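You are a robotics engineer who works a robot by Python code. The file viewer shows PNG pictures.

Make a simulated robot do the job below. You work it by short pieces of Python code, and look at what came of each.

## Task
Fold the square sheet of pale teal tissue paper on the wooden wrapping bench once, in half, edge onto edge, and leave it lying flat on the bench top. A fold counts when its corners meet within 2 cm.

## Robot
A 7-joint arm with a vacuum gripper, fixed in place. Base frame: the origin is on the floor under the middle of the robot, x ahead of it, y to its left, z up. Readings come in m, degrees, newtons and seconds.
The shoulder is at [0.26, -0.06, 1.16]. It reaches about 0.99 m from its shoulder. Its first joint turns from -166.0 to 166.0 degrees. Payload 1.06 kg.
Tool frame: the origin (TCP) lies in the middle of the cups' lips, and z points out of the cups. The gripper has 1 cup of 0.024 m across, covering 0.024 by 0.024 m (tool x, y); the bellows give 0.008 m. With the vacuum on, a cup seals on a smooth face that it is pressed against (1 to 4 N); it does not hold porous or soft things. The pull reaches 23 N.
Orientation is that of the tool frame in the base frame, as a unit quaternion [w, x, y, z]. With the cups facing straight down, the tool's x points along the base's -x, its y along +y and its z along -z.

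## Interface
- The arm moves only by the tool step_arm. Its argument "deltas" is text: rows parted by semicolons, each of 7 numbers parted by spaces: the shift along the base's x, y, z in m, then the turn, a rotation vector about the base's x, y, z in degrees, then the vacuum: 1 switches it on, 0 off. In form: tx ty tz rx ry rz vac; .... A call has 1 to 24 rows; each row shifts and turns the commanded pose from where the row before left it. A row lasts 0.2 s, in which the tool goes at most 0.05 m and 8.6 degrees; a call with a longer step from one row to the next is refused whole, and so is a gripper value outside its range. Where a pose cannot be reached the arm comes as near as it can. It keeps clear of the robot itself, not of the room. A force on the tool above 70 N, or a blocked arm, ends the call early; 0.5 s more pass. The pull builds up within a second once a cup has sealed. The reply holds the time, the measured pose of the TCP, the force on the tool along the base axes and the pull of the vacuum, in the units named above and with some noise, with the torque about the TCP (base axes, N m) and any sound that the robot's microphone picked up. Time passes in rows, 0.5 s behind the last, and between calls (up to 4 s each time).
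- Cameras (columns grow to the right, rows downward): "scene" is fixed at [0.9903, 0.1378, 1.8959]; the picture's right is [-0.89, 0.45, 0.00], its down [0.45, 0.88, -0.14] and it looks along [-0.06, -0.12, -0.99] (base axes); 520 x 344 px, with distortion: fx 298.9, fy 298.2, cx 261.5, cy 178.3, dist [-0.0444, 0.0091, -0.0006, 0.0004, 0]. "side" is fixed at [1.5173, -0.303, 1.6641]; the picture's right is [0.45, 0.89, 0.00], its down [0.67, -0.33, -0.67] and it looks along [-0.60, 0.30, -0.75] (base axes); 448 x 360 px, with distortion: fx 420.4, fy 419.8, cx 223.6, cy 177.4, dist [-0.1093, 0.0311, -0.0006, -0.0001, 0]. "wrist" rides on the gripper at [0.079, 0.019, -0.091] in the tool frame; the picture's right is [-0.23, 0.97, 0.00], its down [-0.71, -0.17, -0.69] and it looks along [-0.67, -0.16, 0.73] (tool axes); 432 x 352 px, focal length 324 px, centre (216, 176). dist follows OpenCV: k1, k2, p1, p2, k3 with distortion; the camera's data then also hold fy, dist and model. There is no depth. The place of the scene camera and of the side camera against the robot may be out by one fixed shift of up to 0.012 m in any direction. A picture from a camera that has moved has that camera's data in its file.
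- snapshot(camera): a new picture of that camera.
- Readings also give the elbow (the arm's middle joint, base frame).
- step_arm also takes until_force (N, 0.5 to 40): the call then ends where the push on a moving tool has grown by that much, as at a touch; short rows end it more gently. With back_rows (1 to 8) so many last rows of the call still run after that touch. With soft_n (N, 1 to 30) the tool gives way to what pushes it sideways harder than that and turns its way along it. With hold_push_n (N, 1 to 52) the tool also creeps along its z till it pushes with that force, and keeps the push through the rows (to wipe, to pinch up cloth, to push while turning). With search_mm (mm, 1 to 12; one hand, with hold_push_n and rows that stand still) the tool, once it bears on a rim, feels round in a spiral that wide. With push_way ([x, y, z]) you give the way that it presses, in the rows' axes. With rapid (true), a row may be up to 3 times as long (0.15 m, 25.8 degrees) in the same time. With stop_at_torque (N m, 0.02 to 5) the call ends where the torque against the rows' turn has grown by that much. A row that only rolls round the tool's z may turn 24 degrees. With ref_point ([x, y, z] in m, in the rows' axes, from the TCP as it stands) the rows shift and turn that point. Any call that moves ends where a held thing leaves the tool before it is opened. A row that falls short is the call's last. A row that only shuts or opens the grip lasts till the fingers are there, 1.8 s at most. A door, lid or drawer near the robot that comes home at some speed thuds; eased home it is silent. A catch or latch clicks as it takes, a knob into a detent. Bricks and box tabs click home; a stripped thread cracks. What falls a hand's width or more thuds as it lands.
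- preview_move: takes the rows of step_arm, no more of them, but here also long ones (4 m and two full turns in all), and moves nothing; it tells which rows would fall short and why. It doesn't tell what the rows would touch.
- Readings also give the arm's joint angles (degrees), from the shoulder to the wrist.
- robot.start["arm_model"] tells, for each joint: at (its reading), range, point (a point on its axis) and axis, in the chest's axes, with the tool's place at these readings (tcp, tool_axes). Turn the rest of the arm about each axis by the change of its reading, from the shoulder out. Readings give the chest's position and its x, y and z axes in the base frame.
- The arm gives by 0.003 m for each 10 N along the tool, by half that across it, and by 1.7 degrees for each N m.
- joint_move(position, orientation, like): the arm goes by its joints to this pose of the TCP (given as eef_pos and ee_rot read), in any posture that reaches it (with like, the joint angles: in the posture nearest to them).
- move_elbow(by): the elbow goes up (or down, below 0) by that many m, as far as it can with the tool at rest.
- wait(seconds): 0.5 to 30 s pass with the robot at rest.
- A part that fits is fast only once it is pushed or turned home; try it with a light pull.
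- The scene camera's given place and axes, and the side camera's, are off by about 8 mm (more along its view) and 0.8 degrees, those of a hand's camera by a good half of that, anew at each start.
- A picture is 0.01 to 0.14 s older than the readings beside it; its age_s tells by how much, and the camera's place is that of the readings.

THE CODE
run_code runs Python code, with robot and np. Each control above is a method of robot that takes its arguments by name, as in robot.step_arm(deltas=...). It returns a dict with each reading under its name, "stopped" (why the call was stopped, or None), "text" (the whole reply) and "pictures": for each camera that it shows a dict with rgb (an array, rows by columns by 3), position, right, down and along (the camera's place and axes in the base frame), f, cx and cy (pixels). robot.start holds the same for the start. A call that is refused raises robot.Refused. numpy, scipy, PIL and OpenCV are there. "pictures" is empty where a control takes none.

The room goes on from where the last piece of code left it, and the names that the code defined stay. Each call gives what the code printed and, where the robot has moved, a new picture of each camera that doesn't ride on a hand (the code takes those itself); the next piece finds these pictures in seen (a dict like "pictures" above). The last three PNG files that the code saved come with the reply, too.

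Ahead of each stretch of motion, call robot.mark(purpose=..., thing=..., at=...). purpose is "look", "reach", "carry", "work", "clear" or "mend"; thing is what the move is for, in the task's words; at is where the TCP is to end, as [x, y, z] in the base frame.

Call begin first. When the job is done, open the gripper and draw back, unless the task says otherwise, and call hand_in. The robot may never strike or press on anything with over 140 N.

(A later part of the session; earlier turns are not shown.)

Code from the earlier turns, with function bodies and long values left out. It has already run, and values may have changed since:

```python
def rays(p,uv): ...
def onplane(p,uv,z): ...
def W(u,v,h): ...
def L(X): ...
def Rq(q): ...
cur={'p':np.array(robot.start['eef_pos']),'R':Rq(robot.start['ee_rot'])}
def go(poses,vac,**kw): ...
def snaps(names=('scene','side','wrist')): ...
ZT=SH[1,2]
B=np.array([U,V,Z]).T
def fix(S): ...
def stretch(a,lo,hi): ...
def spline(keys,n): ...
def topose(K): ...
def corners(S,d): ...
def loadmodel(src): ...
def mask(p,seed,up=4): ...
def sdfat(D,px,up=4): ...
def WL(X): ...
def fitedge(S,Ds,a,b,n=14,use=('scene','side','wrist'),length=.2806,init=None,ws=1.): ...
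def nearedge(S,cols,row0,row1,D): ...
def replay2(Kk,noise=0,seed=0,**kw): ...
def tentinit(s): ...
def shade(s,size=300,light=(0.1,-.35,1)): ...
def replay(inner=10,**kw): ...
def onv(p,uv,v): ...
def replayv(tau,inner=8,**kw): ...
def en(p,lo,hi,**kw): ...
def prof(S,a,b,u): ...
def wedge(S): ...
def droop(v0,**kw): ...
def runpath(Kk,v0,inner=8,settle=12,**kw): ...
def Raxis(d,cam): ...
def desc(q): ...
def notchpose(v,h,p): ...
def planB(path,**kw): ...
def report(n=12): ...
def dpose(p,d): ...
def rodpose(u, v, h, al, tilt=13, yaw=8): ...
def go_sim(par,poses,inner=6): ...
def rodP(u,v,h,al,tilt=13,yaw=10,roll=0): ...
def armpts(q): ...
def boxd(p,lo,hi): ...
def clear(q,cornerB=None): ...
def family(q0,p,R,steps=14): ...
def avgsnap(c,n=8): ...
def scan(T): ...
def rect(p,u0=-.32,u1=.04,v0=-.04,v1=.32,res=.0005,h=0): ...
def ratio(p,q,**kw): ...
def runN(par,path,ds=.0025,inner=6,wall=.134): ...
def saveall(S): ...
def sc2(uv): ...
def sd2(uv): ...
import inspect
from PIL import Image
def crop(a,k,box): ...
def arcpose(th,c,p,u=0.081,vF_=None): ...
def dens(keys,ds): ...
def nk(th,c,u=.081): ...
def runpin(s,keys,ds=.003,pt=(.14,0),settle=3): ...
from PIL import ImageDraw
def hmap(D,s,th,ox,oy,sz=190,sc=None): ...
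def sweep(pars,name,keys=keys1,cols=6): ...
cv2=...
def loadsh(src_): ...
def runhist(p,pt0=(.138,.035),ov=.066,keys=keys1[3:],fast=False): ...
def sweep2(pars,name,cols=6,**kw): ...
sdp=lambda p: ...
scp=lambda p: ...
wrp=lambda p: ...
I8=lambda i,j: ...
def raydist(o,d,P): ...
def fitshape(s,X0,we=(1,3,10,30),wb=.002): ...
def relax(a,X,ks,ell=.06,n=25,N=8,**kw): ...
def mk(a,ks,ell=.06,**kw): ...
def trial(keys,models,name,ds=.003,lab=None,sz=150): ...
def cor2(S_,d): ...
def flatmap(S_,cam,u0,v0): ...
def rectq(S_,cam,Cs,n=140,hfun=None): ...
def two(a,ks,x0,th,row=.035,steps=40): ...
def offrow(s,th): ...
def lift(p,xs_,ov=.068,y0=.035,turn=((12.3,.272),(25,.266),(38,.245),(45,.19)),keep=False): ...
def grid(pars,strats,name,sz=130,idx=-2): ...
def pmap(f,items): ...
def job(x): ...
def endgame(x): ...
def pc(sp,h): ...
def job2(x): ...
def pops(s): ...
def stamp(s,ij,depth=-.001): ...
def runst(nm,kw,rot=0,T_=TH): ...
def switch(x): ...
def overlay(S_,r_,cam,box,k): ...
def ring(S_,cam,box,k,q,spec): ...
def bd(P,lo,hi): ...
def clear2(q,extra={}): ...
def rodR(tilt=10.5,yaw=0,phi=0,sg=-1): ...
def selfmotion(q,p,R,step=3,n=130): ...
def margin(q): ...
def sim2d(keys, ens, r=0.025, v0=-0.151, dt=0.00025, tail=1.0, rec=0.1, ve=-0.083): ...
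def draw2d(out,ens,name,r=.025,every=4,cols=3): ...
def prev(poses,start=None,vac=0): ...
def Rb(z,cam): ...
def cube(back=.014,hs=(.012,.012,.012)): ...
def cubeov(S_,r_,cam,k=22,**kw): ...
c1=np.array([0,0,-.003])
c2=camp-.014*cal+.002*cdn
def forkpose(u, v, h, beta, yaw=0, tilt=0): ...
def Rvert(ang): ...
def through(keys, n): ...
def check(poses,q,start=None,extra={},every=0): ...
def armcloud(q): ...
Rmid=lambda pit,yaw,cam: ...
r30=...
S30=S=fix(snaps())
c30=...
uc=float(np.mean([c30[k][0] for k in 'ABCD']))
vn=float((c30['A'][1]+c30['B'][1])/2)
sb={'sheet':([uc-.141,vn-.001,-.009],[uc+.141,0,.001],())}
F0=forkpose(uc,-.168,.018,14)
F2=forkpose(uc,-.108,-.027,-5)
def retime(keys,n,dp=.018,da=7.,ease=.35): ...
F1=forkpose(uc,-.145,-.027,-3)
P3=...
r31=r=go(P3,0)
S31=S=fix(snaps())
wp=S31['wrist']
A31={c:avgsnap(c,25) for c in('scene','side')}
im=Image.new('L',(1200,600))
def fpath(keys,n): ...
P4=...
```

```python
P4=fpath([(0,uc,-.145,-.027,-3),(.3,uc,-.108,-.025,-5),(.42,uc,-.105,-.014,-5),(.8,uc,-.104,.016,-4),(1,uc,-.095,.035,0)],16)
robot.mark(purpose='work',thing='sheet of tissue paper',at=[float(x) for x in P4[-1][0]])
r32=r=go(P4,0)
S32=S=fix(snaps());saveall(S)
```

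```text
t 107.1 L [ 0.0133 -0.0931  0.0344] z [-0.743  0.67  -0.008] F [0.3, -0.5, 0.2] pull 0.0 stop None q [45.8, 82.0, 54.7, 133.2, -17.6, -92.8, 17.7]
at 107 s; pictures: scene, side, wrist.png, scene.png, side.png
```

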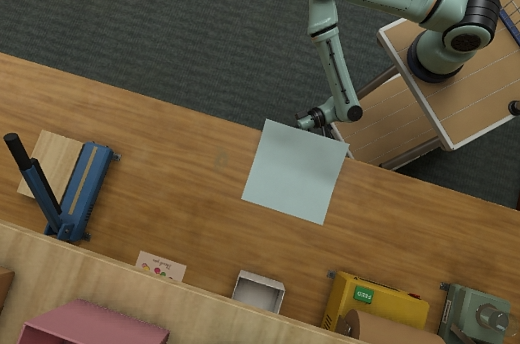

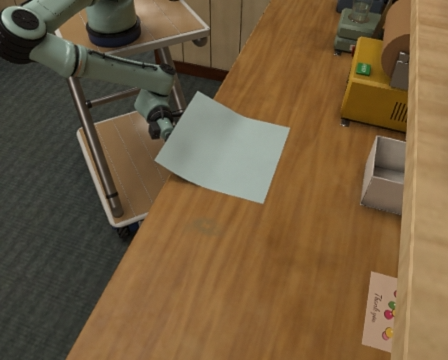

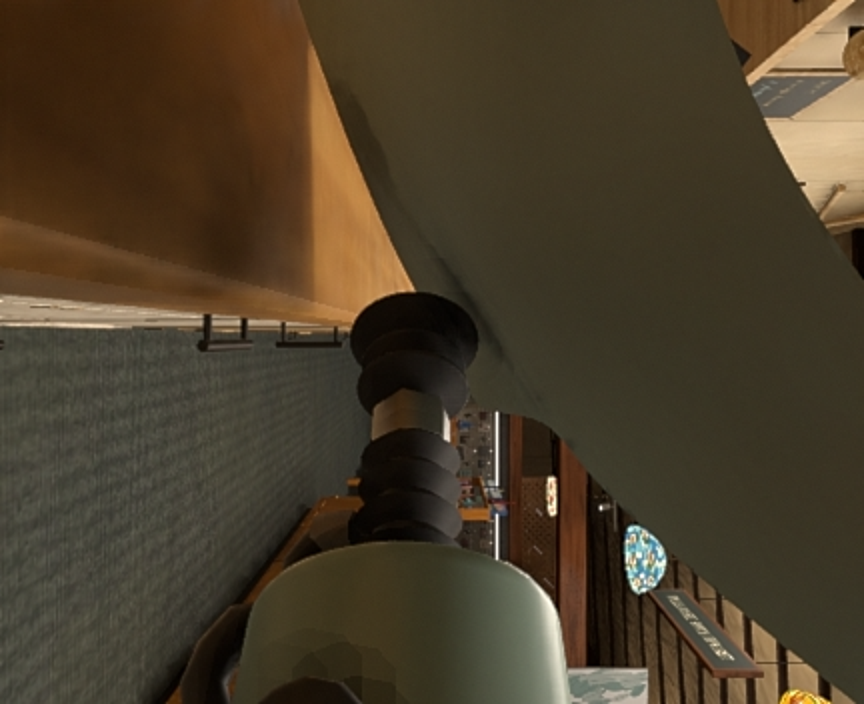

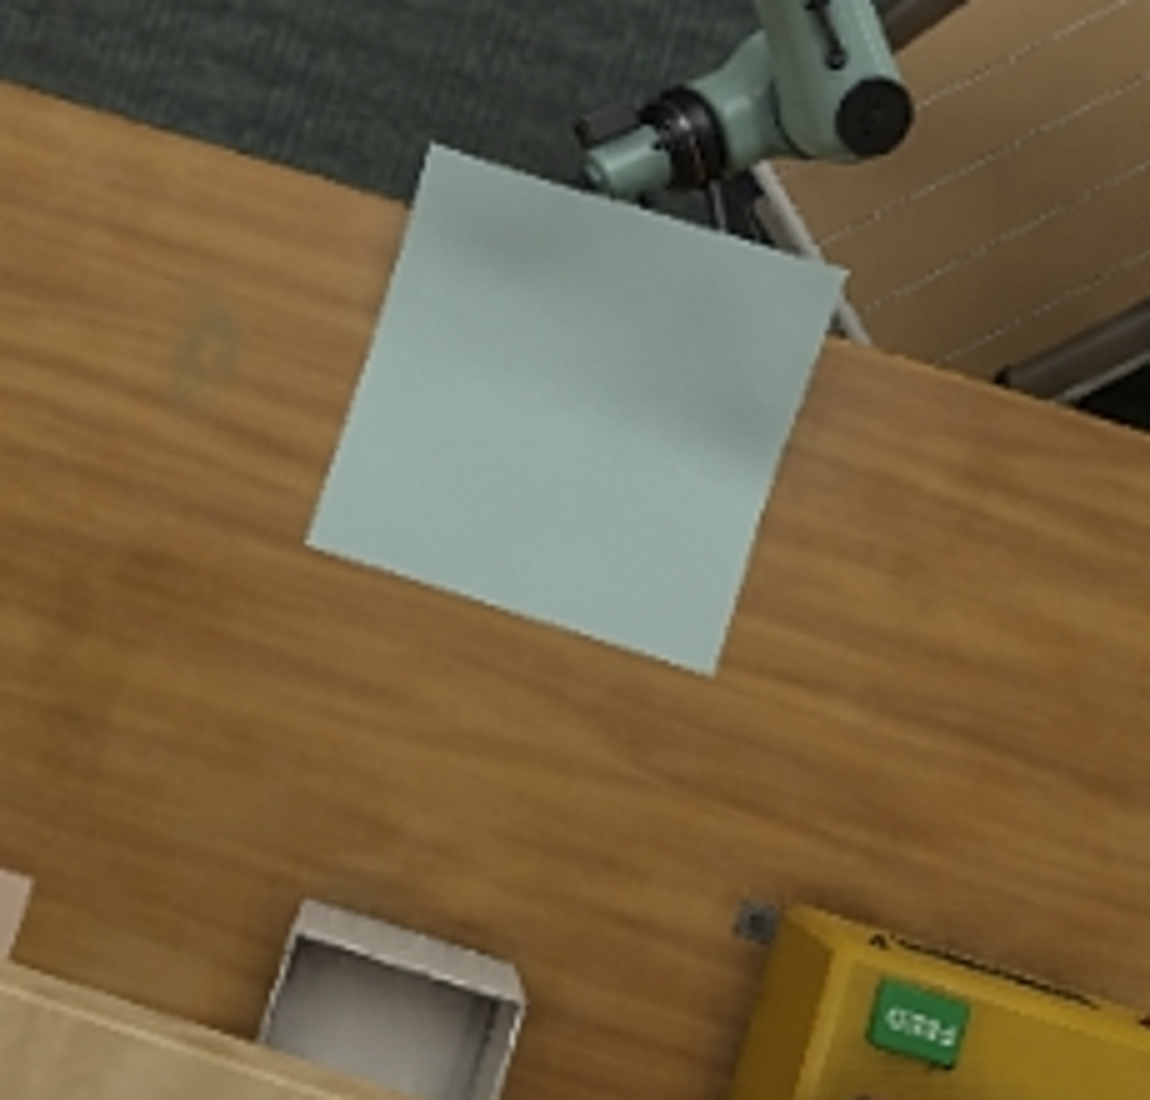

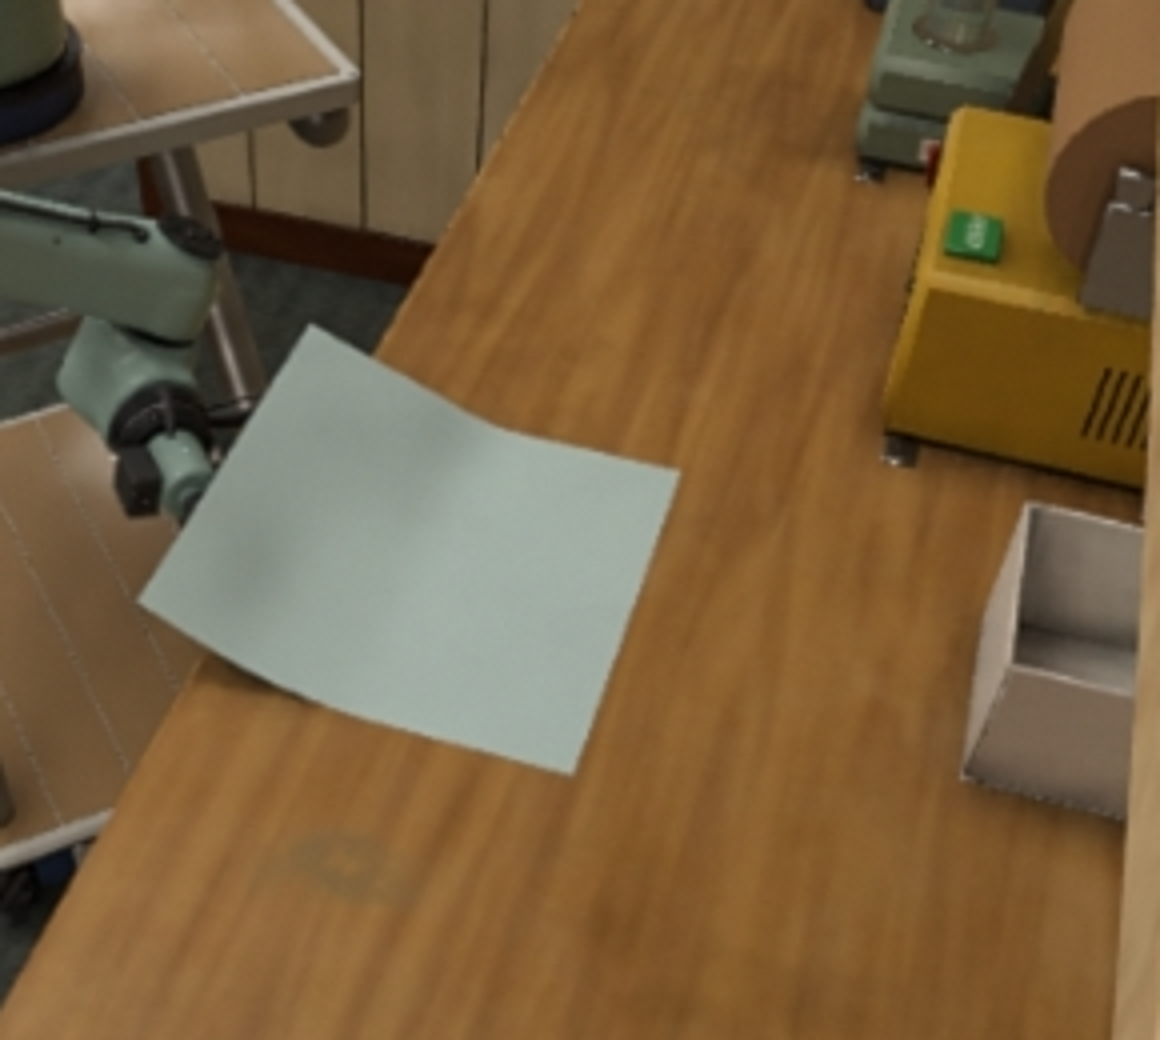

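```python
c32=corners(S32,{'A':((431,142),(137,600)),'B':((851,269),(312,323)),'C':((714,677),(680,471)),'D':((305,543),(573,774))})
P5=fpath([(0,uc,-.095,.035,0),(.5,uc,-.081,.058,5),(1,uc,-.06,.078,10)],9)
check(P5,np.array(r32['joint angles']))
robot.mark(purpose='work',thing='sheet of tissue paper',at=[float(x) for x in P5[-1][0]])
r33=r=go(P5,0)
S33=S=fix(snaps());saveall(S)
```

```text
A [-0.0591 -0.1133  0.0513] [0.0004 0.0004]
B [ 0.2221 -0.1121  0.0545] [0.0016 0.0016]
C [ 0.2212  0.1581 -0.0027] [0.0006 0.0006]
D [-0.0606  0.1563  0.    ] [0.0004 0.0004]
step 0.007 1.1 margin 14 dq 2 err 0.0000 {'bench': (0.029, 'cam', 0), 'cart': (0.142, 'upper', 0), 'box': (0.418, 'cam', 8), 'disp': (0.352, 'cam', 8), 'shelf': (0.427, 'cam', 8)} 
   q [ 42  74  61 131  -1 -86  11] elbow [ 0.   -0.42  0.36] wrist [ 0.159 -0.188  0.101] fore-end [ 0.178 -0.157  0.158]
t 109.4 L [ 0.0114 -0.0558  0.0756] z [-0.744  0.658 -0.121] F [0.0, -0.1, 0.0] pull 0.1 stop None q [42.1, 73.9, 61.5, 130.9, -0.3, -86.4, 11.1]
at 109 s; pictures: scene, side, wrist.png, scene.png, side.png
```

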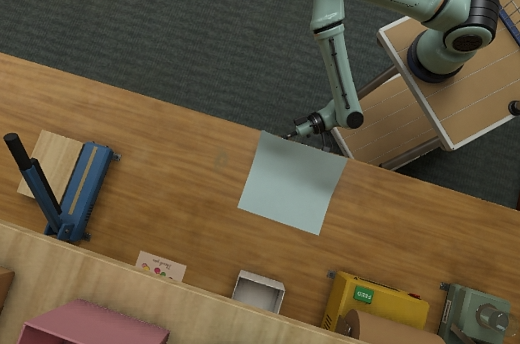

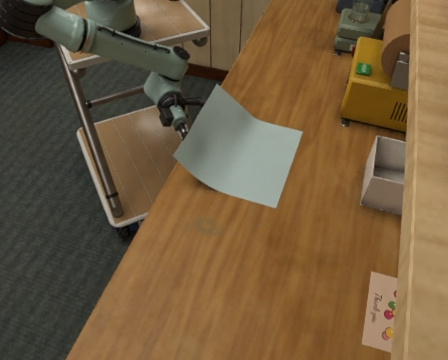

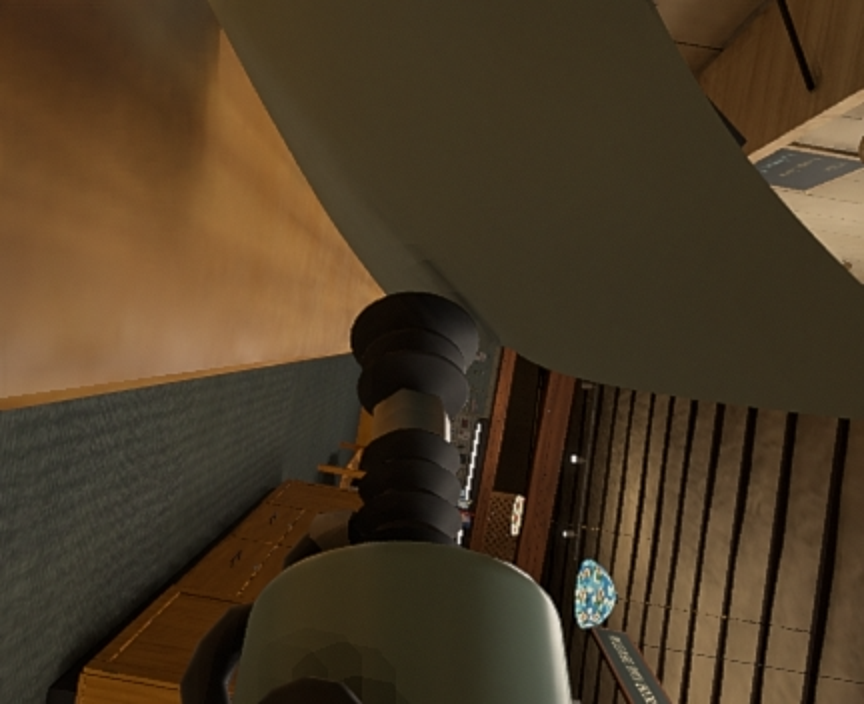

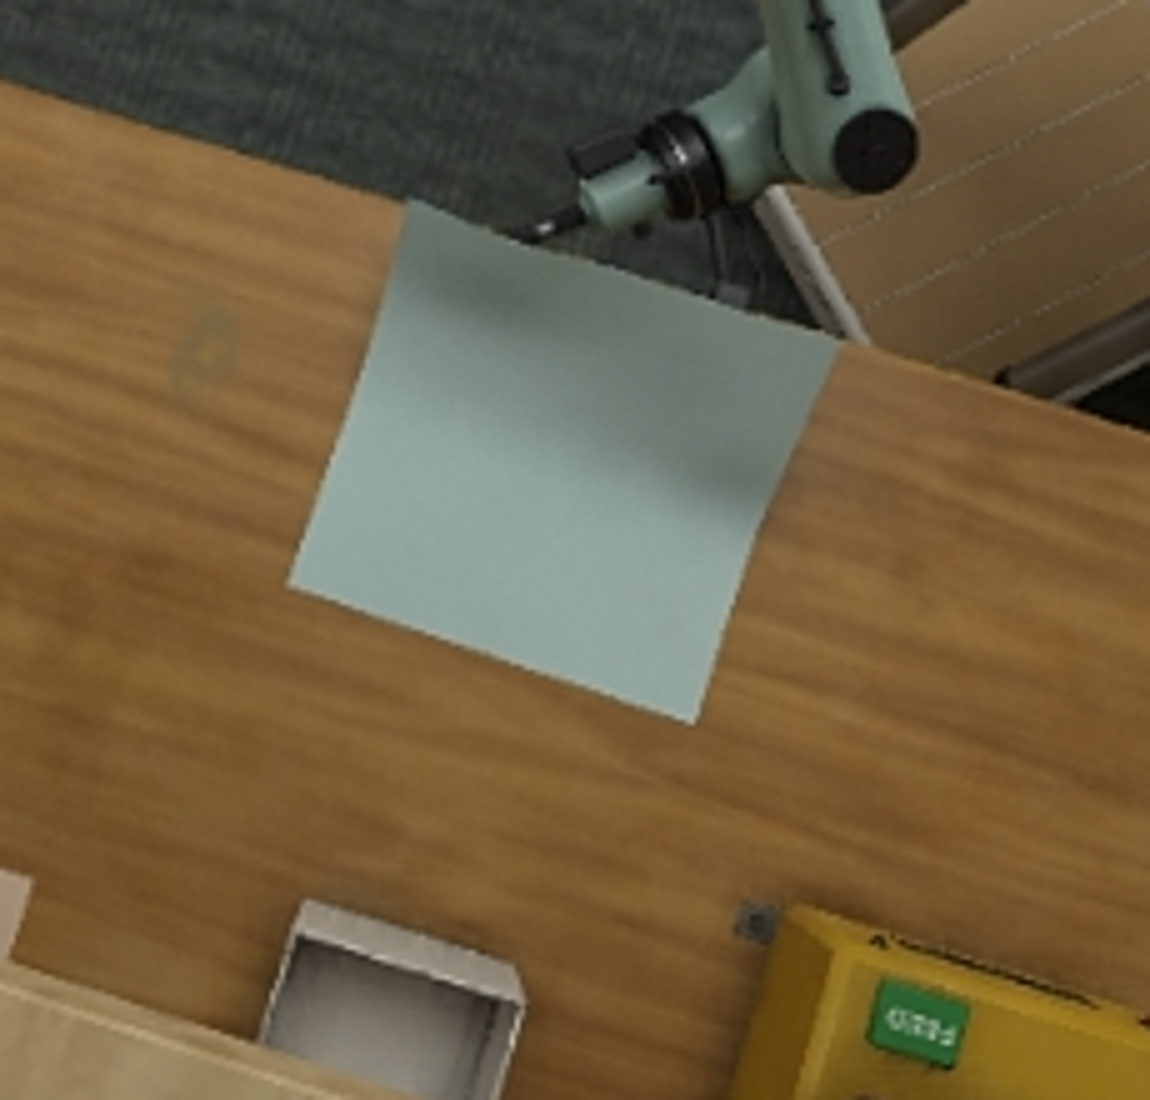

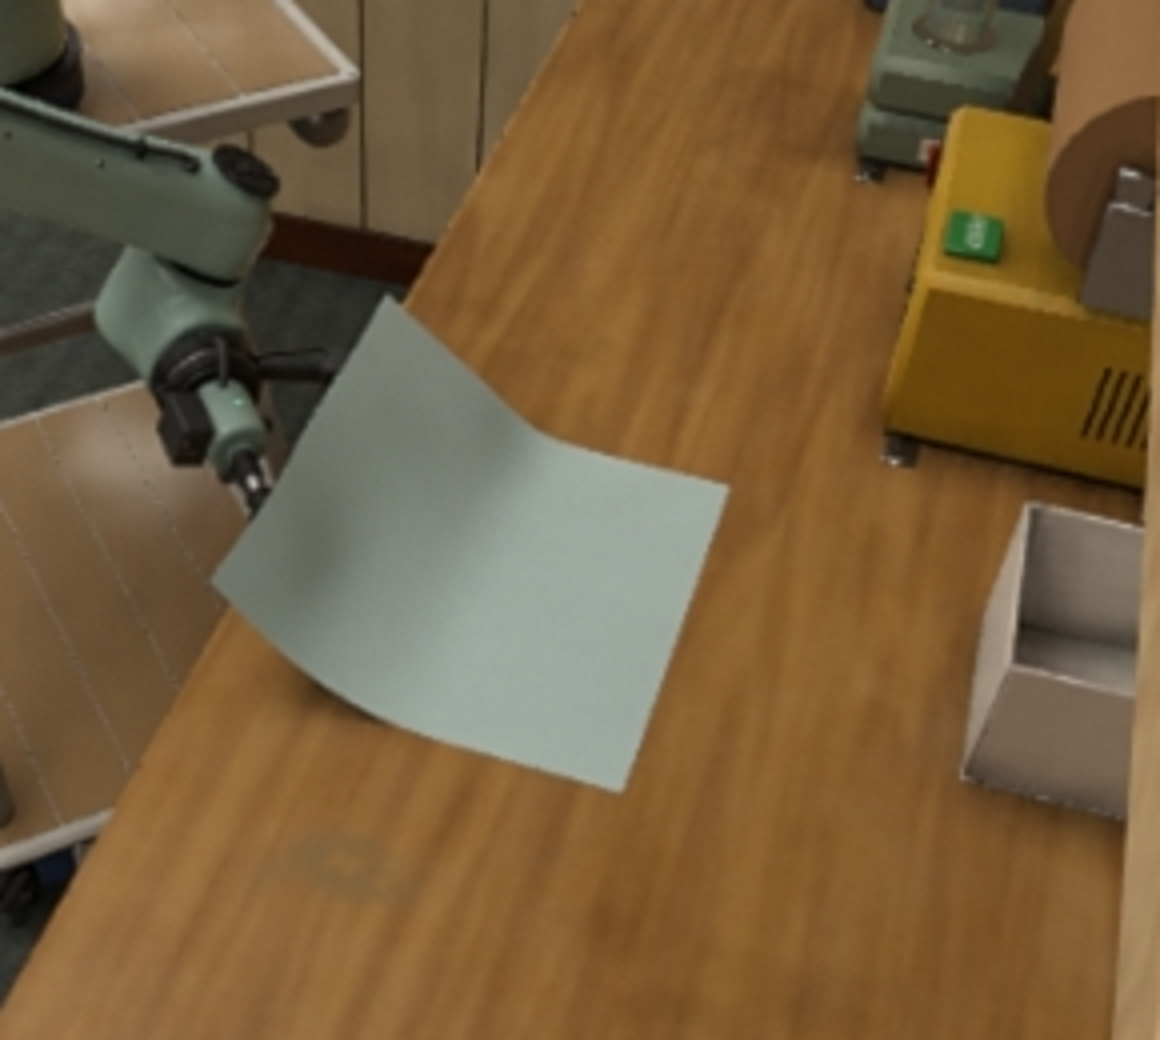

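```python
c33=corners(S33,{'A':((408,199),(211,582)),'B':((841,343),(388,294)),'C':((695,724),(730,486)),'D':((287,584),(624,793))})
def prongs(r_):
    R=Rq(r_['ee_rot']);p=np.array(r_['eef_pos']);return L(p+R.apply(c1)),L(p+R.apply(c2))
print(prongs(r32),prongs(r33))
A33={c:avgsnap(c,8) for c in('scene','side')}
crop(stretch(A33['scene']['rgb'],10,170),16,(255,105,355,170)).save('a.png');crop(stretch(A33['side']['rgb'],10,190),11,(160,70,310,215)).save('b.png')
wp=S33['wrist']
print('edge at u=0.01?',[ (L(np.array(wp['position']))+ (rays(wp,[np.array(x)/2])[0]@B)*t).round(4) for x in((505,347),(600,384),(860,418)) for t in (.05,.1,.13,.2)])
```

```text
A [-0.0588 -0.0635  0.0826] [0.0005 0.0005]
B [ 0.2201 -0.0542  0.0935] [0.0002 0.0002]
C [ 0.2181  0.1924 -0.0031] [0.0008 0.0008]
D [-0.0635  0.1865 -0.0012] [0.0014 0.0014]
(array([ 0.01556596, -0.095106  ,  0.03446838]), array([ 0.1493699 , -0.09536626,  0.03552993])) (array([ 0.01364799, -0.05773199,  0.07600641]), array([ 0.14745282, -0.05764961,  0.0769812 ]))
edge at u=0.01? [array([ 0.0862, -0.0564,  0.0883]), array([ 0.0364, -0.0562,  0.0932]), array([ 0.0066, -0.056 ,  0.0962]), array([-0.0631, -0.0556,  0.1031]), array([ 0.0875, -0.0579,  0.0956]), array([ 0.039 , -0.0592,  0.1079]), array([ 0.0099, -0.06  ,  0.1152]), array([-0.0579, -0.0617,  0.1324]), array([ 0.0941, -0.0571,  0.1107]), array([ 0.0522, -0.0575,  0.1381]), array([ 0.0271, -0.0577,  0.1545]), array([-0.0315, -0.0583,  0.1928])]
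at 110 s; pictures: a.png, b.png
```

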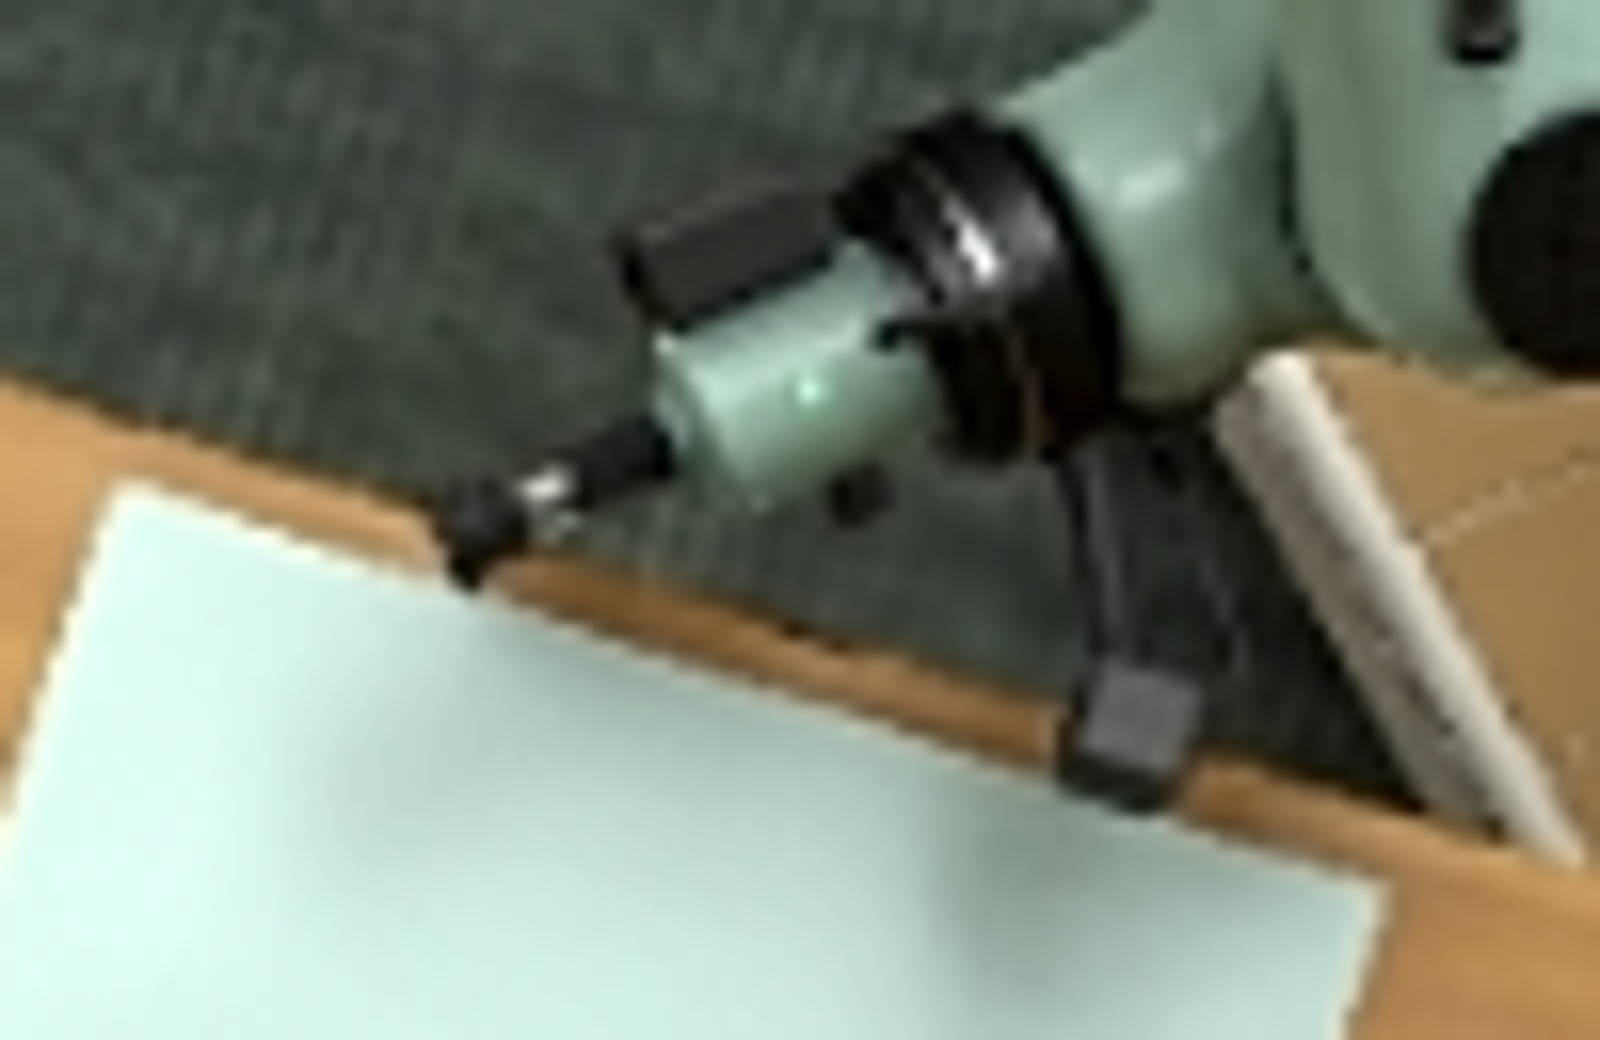

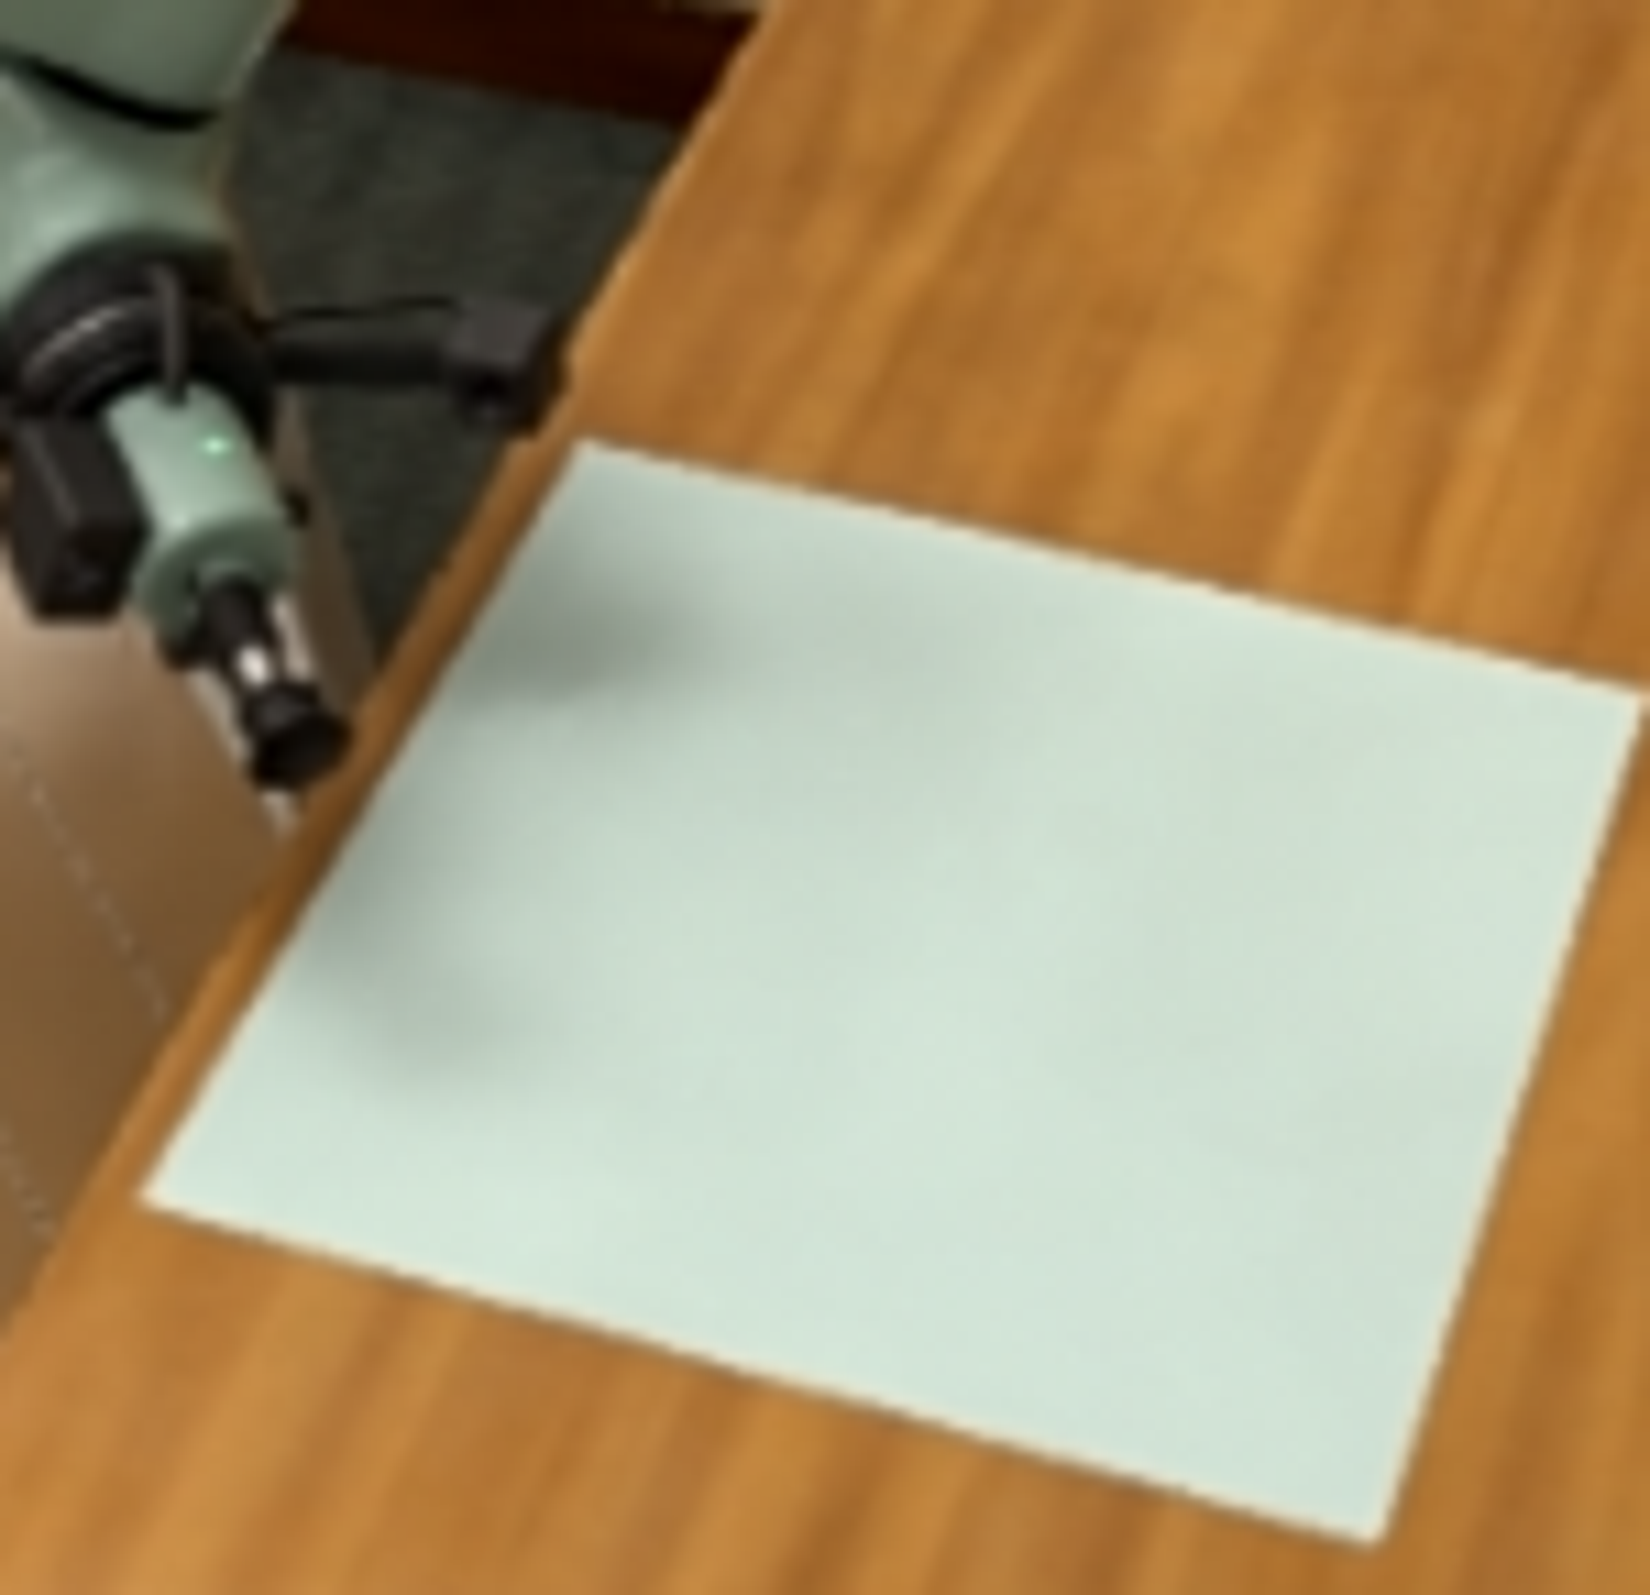

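```python
S34=S=fix(snaps());saveall(S)
src_=inspect.getsource(sim2d).replace("def sim2d(keys,ens,r=.025,v0=-.151,dt=2.5e-4,tail=1.,rec=.1,ve=-.083):","def sim2c(keys,ens,r=.0135,v0=-.1246,dt=2.5e-4,tail=1.,rec=.1,ve=-.083,wall=9,x0=None):").replace("C=K[:,0]+1j*K[:,1]-r*1j*np.exp(-1j*ps)","C=K[:,0]+1j*K[:,1]").replace("        v=v+F*dt;","        Nw=np.maximum(2e5*(x.real-wall)+300*v.real,0)*(x.real>wall)*(x.imag<.097);F+=-Nw-1j*np.clip(2000*v.imag,-mub*Nw,mub*Nw);Fw+=Nw.sum(1)/9/g*dt/rec\n        v=v+F*dt;").replace("thp=np.zeros((E,7))","thp=np.zeros((E,7));Fw=np.zeros(E)\n    if x0 is not None: x=x0.copy();e=np.diff(x);thp=np.angle(e[:,1:]/e[:,:-1])").replace("out.append((T[i],C[i],x.copy()))","out.append((T[i],C[i],x.copy(),Fw));Fw=np.zeros(E)").replace("(x.imag>-.004)","((x.imag>-.004)|(x.real>ve+.01))")
exec(src_)
KA=[(0,-.106,-.025,-5),(.5,-.105,-.014,-5),(1.7,-.104,.016,-4),(2.35,-.095,.035,0),(3.1,-.095,.035,0),(4.0,-.080,.057,5),(4.9,-.0577,.0765,10)]
ens=[(mb,mr,kb,0,dm) for kb,dm in((.3,2.),(.22,2.),(.3,8.)) for mb in(.1,.15,.2,.25,.3,.4) for mr in(mb,.3,.5,.8) if mr>=mb]
o=sim2c(KA,ens,tail=2.)
for k,e in enumerate(ens): print(e,'far %.3f %.3f %.3f'%tuple(o[i][2][k,-1].real for i in(30,52,-1)),'near',np.round(o[30][2][k,0],3),np.round(o[52][2][k,0],3),np.round(o[-1][2][k,0],3))
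```

```text
(0.1, 0.1, 0.3, 0, 2.0) far 0.199 0.199 0.199 near (-0.081-0j) (-0.081-0j) (-0.081-0j)
(0.1, 0.3, 0.3, 0, 2.0) far 0.200 0.200 0.200 near (-0.08-0j) (-0.08-0j) (-0.08-0j)
(0.1, 0.5, 0.3, 0, 2.0) far 0.168 0.205 0.205 near (-0.098+0.054j) (-0.075-0j) (-0.075-0j)
(0.1, 0.8, 0.3, 0, 2.0) far 0.168 0.212 0.212 near (-0.098+0.054j) (-0.068-0j) (-0.068-0j)
(0.15, 0.15, 0.3, 0, 2.0) far 0.198 0.198 0.198 near (-0.082-0j) (-0.082-0j) (-0.082-0j)
(0.15, 0.3, 0.3, 0, 2.0) far 0.178 0.201 0.201 near (-0.089+0.047j) (-0.079-0j) (-0.079-0j)
(0.15, 0.5, 0.3, 0, 2.0) far 0.165 0.206 0.206 near (-0.1+0.055j) (-0.074-0j) (-0.074-0j)
(0.15, 0.8, 0.3, 0, 2.0) far 0.165 0.213 0.213 near (-0.1+0.055j) (-0.067+0.011j) (-0.067-0j)
(0.2, 0.2, 0.3, 0, 2.0) far 0.171 0.201 0.201 near (-0.095+0.052j) (-0.079-0j) (-0.079-0j)
(0.2, 0.3, 0.3, 0, 2.0) far 0.163 0.202 0.202 near (-0.102+0.057j) (-0.078-0j) (-0.078-0j)
(0.2, 0.5, 0.3, 0, 2.0) far 0.163 0.209 0.209 near (-0.102+0.057j) (-0.071-0j) (-0.071-0j)
(0.2, 0.8, 0.3, 0, 2.0) far 0.163 0.192 0.209 near (-0.102+0.057j) (-0.048+0.086j) (-0.071-0j)
(0.25, 0.25, 0.3, 0, 2.0) far 0.160 0.202 0.202 near (-0.103+0.058j) (-0.078-0j) (-0.078-0j)
(0.25, 0.3, 0.3, 0, 2.0) far 0.160 0.205 0.205 near (-0.103+0.058j) (-0.075-0j) (-0.075-0j)
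(0.25, 0.5, 0.3, 0, 2.0) far 0.160 0.193 0.206 near (-0.103+0.058j) (-0.047+0.084j) (-0.074-0j)
(0.25, 0.8, 0.3, 0, 2.0) far 0.160 0.185 0.197 near (-0.103+0.058j) (-0.05+0.091j) (-0.045+0.081j)
(0.3, 0.3, 0.3, 0, 2.0) far 0.159 0.189 0.194 near (-0.105+0.059j) (-0.047+0.086j) (-0.045+0.081j)
(0.3, 0.3, 0.3, 0, 2.0) far 0.159 0.189 0.194 near (-0.105+0.059j) (-0.047+0.086j) (-0.045+0.081j)
(0.3, 0.5, 0.3, 0, 2.0) far 0.159 0.178 0.187 near (-0.105+0.059j) (-0.051+0.096j) (-0.048+0.087j)
(0.3, 0.8, 0.3, 0, 2.0) far 0.159 0.178 0.187 near (-0.105+0.059j) (-0.051+0.096j) (-0.048+0.087j)
(0.4, 0.4, 0.3, 0, 2.0) far 0.158 0.167 0.175 near (-0.105+0.059j) (-0.052+0.103j) (-0.05+0.097j)
(0.4, 0.5, 0.3, 0, 2.0) far 0.158 0.167 0.175 near (-0.105+0.059j) (-0.052+0.103j) (-0.05+0.097j)
(0.4, 0.8, 0.3, 0, 2.0) far 0.158 0.167 0.175 near (-0.105+0.059j) (-0.052+0.103j) (-0.05+0.097j)
(0.1, 0.1, 0.22, 0, 2.0) far 0.197 0.197 0.197 near (-0.083-0j) (-0.083-0j) (-0.083-0j)
(0.1, 0.3, 0.22, 0, 2.0) far 0.199 0.199 0.199 near (-0.081-0j) (-0.081-0j) (-0.081-0j)
(0.1, 0.5, 0.22, 0, 2.0) far 0.167 0.202 0.202 near (-0.097+0.054j) (-0.078-0j) (-0.078-0j)
(0.1, 0.8, 0.22, 0, 2.0) far 0.167 0.206 0.206 near (-0.097+0.054j) (-0.074-0j) (-0.074-0j)
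(0.15, 0.15, 0.22, 0, 2.0) far 0.196 0.196 0.196 near (-0.083-0.006j) (-0.083-0.006j) (-0.083-0.006j)
(0.15, 0.3, 0.22, 0, 2.0) far 0.185 0.195 0.195 near (-0.084+0.042j) (-0.085-0.006j) (-0.085-0.006j)
(0.15, 0.5, 0.22, 0, 2.0) far 0.165 0.203 0.203 near (-0.099+0.056j) (-0.077-0j) (-0.077-0j)
(0.15, 0.8, 0.22, 0, 2.0) far 0.165 0.208 0.208 near (-0.099+0.056j) (-0.072-0j) (-0.072-0j)
(0.2, 0.2, 0.22, 0, 2.0) far 0.175 0.199 0.199 near (-0.09+0.049j) (-0.081-0j) (-0.081-0j)
(0.2, 0.3, 0.22, 0, 2.0) far 0.162 0.200 0.200 near (-0.1+0.057j) (-0.08-0j) (-0.08-0j)
(0.2, 0.5, 0.22, 0, 2.0) far 0.162 0.203 0.203 near (-0.1+0.057j) (-0.077-0j) (-0.077-0j)
(0.2, 0.8, 0.22, 0, 2.0) far 0.162 0.188 0.203 near (-0.1+0.057j) (-0.047+0.086j) (-0.077-0j)
(0.25, 0.25, 0.22, 0, 2.0) far 0.160 0.199 0.199 near (-0.102+0.058j) (-0.081-0j) (-0.081-0j)
(0.25, 0.3, 0.22, 0, 2.0) far 0.160 0.200 0.200 near (-0.102+0.059j) (-0.08-0j) (-0.08-0j)
(0.25, 0.5, 0.22, 0, 2.0) far 0.160 0.188 0.201 near (-0.102+0.059j) (-0.046+0.083j) (-0.079-0j)
(0.25, 0.8, 0.22, 0, 2.0) far 0.160 0.180 0.188 near (-0.102+0.059j) (-0.048+0.092j) (-0.045+0.081j)
(0.3, 0.3, 0.22, 0, 2.0) far 0.159 0.179 0.186 near (-0.103+0.059j) (-0.045+0.085j) (-0.045+0.079j)
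(0.3, 0.3, 0.22, 0, 2.0) far 0.159 0.179 0.186 near (-0.103+0.059j) (-0.045+0.085j) (-0.045+0.079j)
(0.3, 0.5, 0.22, 0, 2.0) far 0.159 0.170 0.177 near (-0.103+0.059j) (-0.048+0.098j) (-0.046+0.089j)
(0.3, 0.8, 0.22, 0, 2.0) far 0.159 0.170 0.177 near (-0.103+0.059j) (-0.048+0.098j) (-0.046+0.089j)
(0.4, 0.4, 0.22, 0, 2.0) far 0.158 0.164 0.169 near (-0.104+0.06j) (-0.047+0.101j) (-0.046+0.094j)
(0.4, 0.5, 0.22, 0, 2.0) far 0.158 0.164 0.169 near (-0.104+0.06j) (-0.047+0.101j) (-0.046+0.094j)
(0.4, 0.8, 0.22, 0, 2.0) far 0.158 0.164 0.169 near (-0.104+0.06j) (-0.047+0.101j) (-0.046+0.094j)
(0.1, 0.1, 0.3, 0, 8.0) far 0.196 0.196 0.196 near (-0.083-0.004j) (-0.083-0.004j) (-0.083-0.004j)
(0.1, 0.3, 0.3, 0, 8.0) far 0.196 0.196 0.196 near (-0.084-0.005j) (-0.084-0.004j) (-0.084-0.004j)
(0.1, 0.5, 0.3, 0, 8.0) far 0.168 0.204 0.204 near (-0.098+0.054j) (-0.076-0j) (-0.076-0j)
(0.1, 0.8, 0.3, 0, 8.0) far 0.168 0.213 0.213 near (-0.098+0.054j) (-0.067-0j) (-0.067-0j)
(0.15, 0.15, 0.3, 0, 8.0) far 0.195 0.195 0.195 near (-0.085-0.003j) (-0.085-0.004j) (-0.085-0.004j)
(0.15, 0.3, 0.3, 0, 8.0) far 0.170 0.201 0.201 near (-0.096+0.052j) (-0.079-0j) (-0.079-0j)
(0.15, 0.5, 0.3, 0, 8.0) far 0.165 0.207 0.207 near (-0.1+0.055j) (-0.073-0j) (-0.073-0j)
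(0.15, 0.8, 0.3, 0, 8.0) far 0.165 0.202 0.211 near (-0.1+0.055j) (-0.044+0.077j) (-0.069-0j)
(0.2, 0.2, 0.3, 0, 8.0) far 0.166 0.200 0.200 near (-0.099+0.055j) (-0.08-0j) (-0.08-0j)
(0.2, 0.3, 0.3, 0, 8.0) far 0.163 0.203 0.203 near (-0.102+0.057j) (-0.077-0j) (-0.077-0j)
(0.2, 0.5, 0.3, 0, 8.0) far 0.163 0.208 0.208 near (-0.102+0.057j) (-0.07+0.019j) (-0.072-0j)
(0.2, 0.8, 0.3, 0, 8.0) far 0.163 0.191 0.208 near (-0.102+0.057j) (-0.048+0.087j) (-0.072-0j)
(0.25, 0.25, 0.3, 0, 8.0) far 0.160 0.205 0.205 near (-0.103+0.058j) (-0.075-0j) (-0.075-0j)
(0.25, 0.3, 0.3, 0, 8.0) far 0.160 0.205 0.205 near (-0.104+0.058j) (-0.068+0.039j) (-0.075-0j)
(0.25, 0.5, 0.3, 0, 8.0) far 0.160 0.188 0.200 near (-0.103+0.058j) (-0.049+0.089j) (-0.044+0.076j)
(0.25, 0.8, 0.3, 0, 8.0) far 0.160 0.184 0.195 near (-0.103+0.058j) (-0.05+0.092j) (-0.045+0.082j)
(0.3, 0.3, 0.3, 0, 8.0) far 0.159 0.184 0.190 near (-0.105+0.059j) (-0.049+0.09j) (-0.046+0.084j)
(0.3, 0.3, 0.3, 0, 8.0) far 0.159 0.184 0.190 near (-0.105+0.059j) (-0.049+0.09j) (-0.046+0.084j)
(0.3, 0.5, 0.3, 0, 8.0) far 0.159 0.178 0.186 near (-0.105+0.059j) (-0.051+0.096j) (-0.048+0.088j)
(0.3, 0.8, 0.3, 0, 8.0) far 0.159 0.177 0.186 near (-0.105+0.059j) (-0.051+0.097j) (-0.048+0.088j)
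(0.4, 0.4, 0.3, 0, 8.0) far 0.158 0.167 0.175 near (-0.105+0.059j) (-0.052+0.103j) (-0.05+0.097j)
(0.4, 0.5, 0.3, 0, 8.0) far 0.158 0.167 0.175 near (-0.105+0.059j) (-0.052+0.103j) (-0.05+0.097j)
(0.4, 0.8, 0.3, 0, 8.0) far 0.158 0.167 0.175 near (-0.105+0.059j) (-0.052+0.103j) (-0.05+0.097j)
at 110 s; pictures: wrist.png, scene.png, side.png
```

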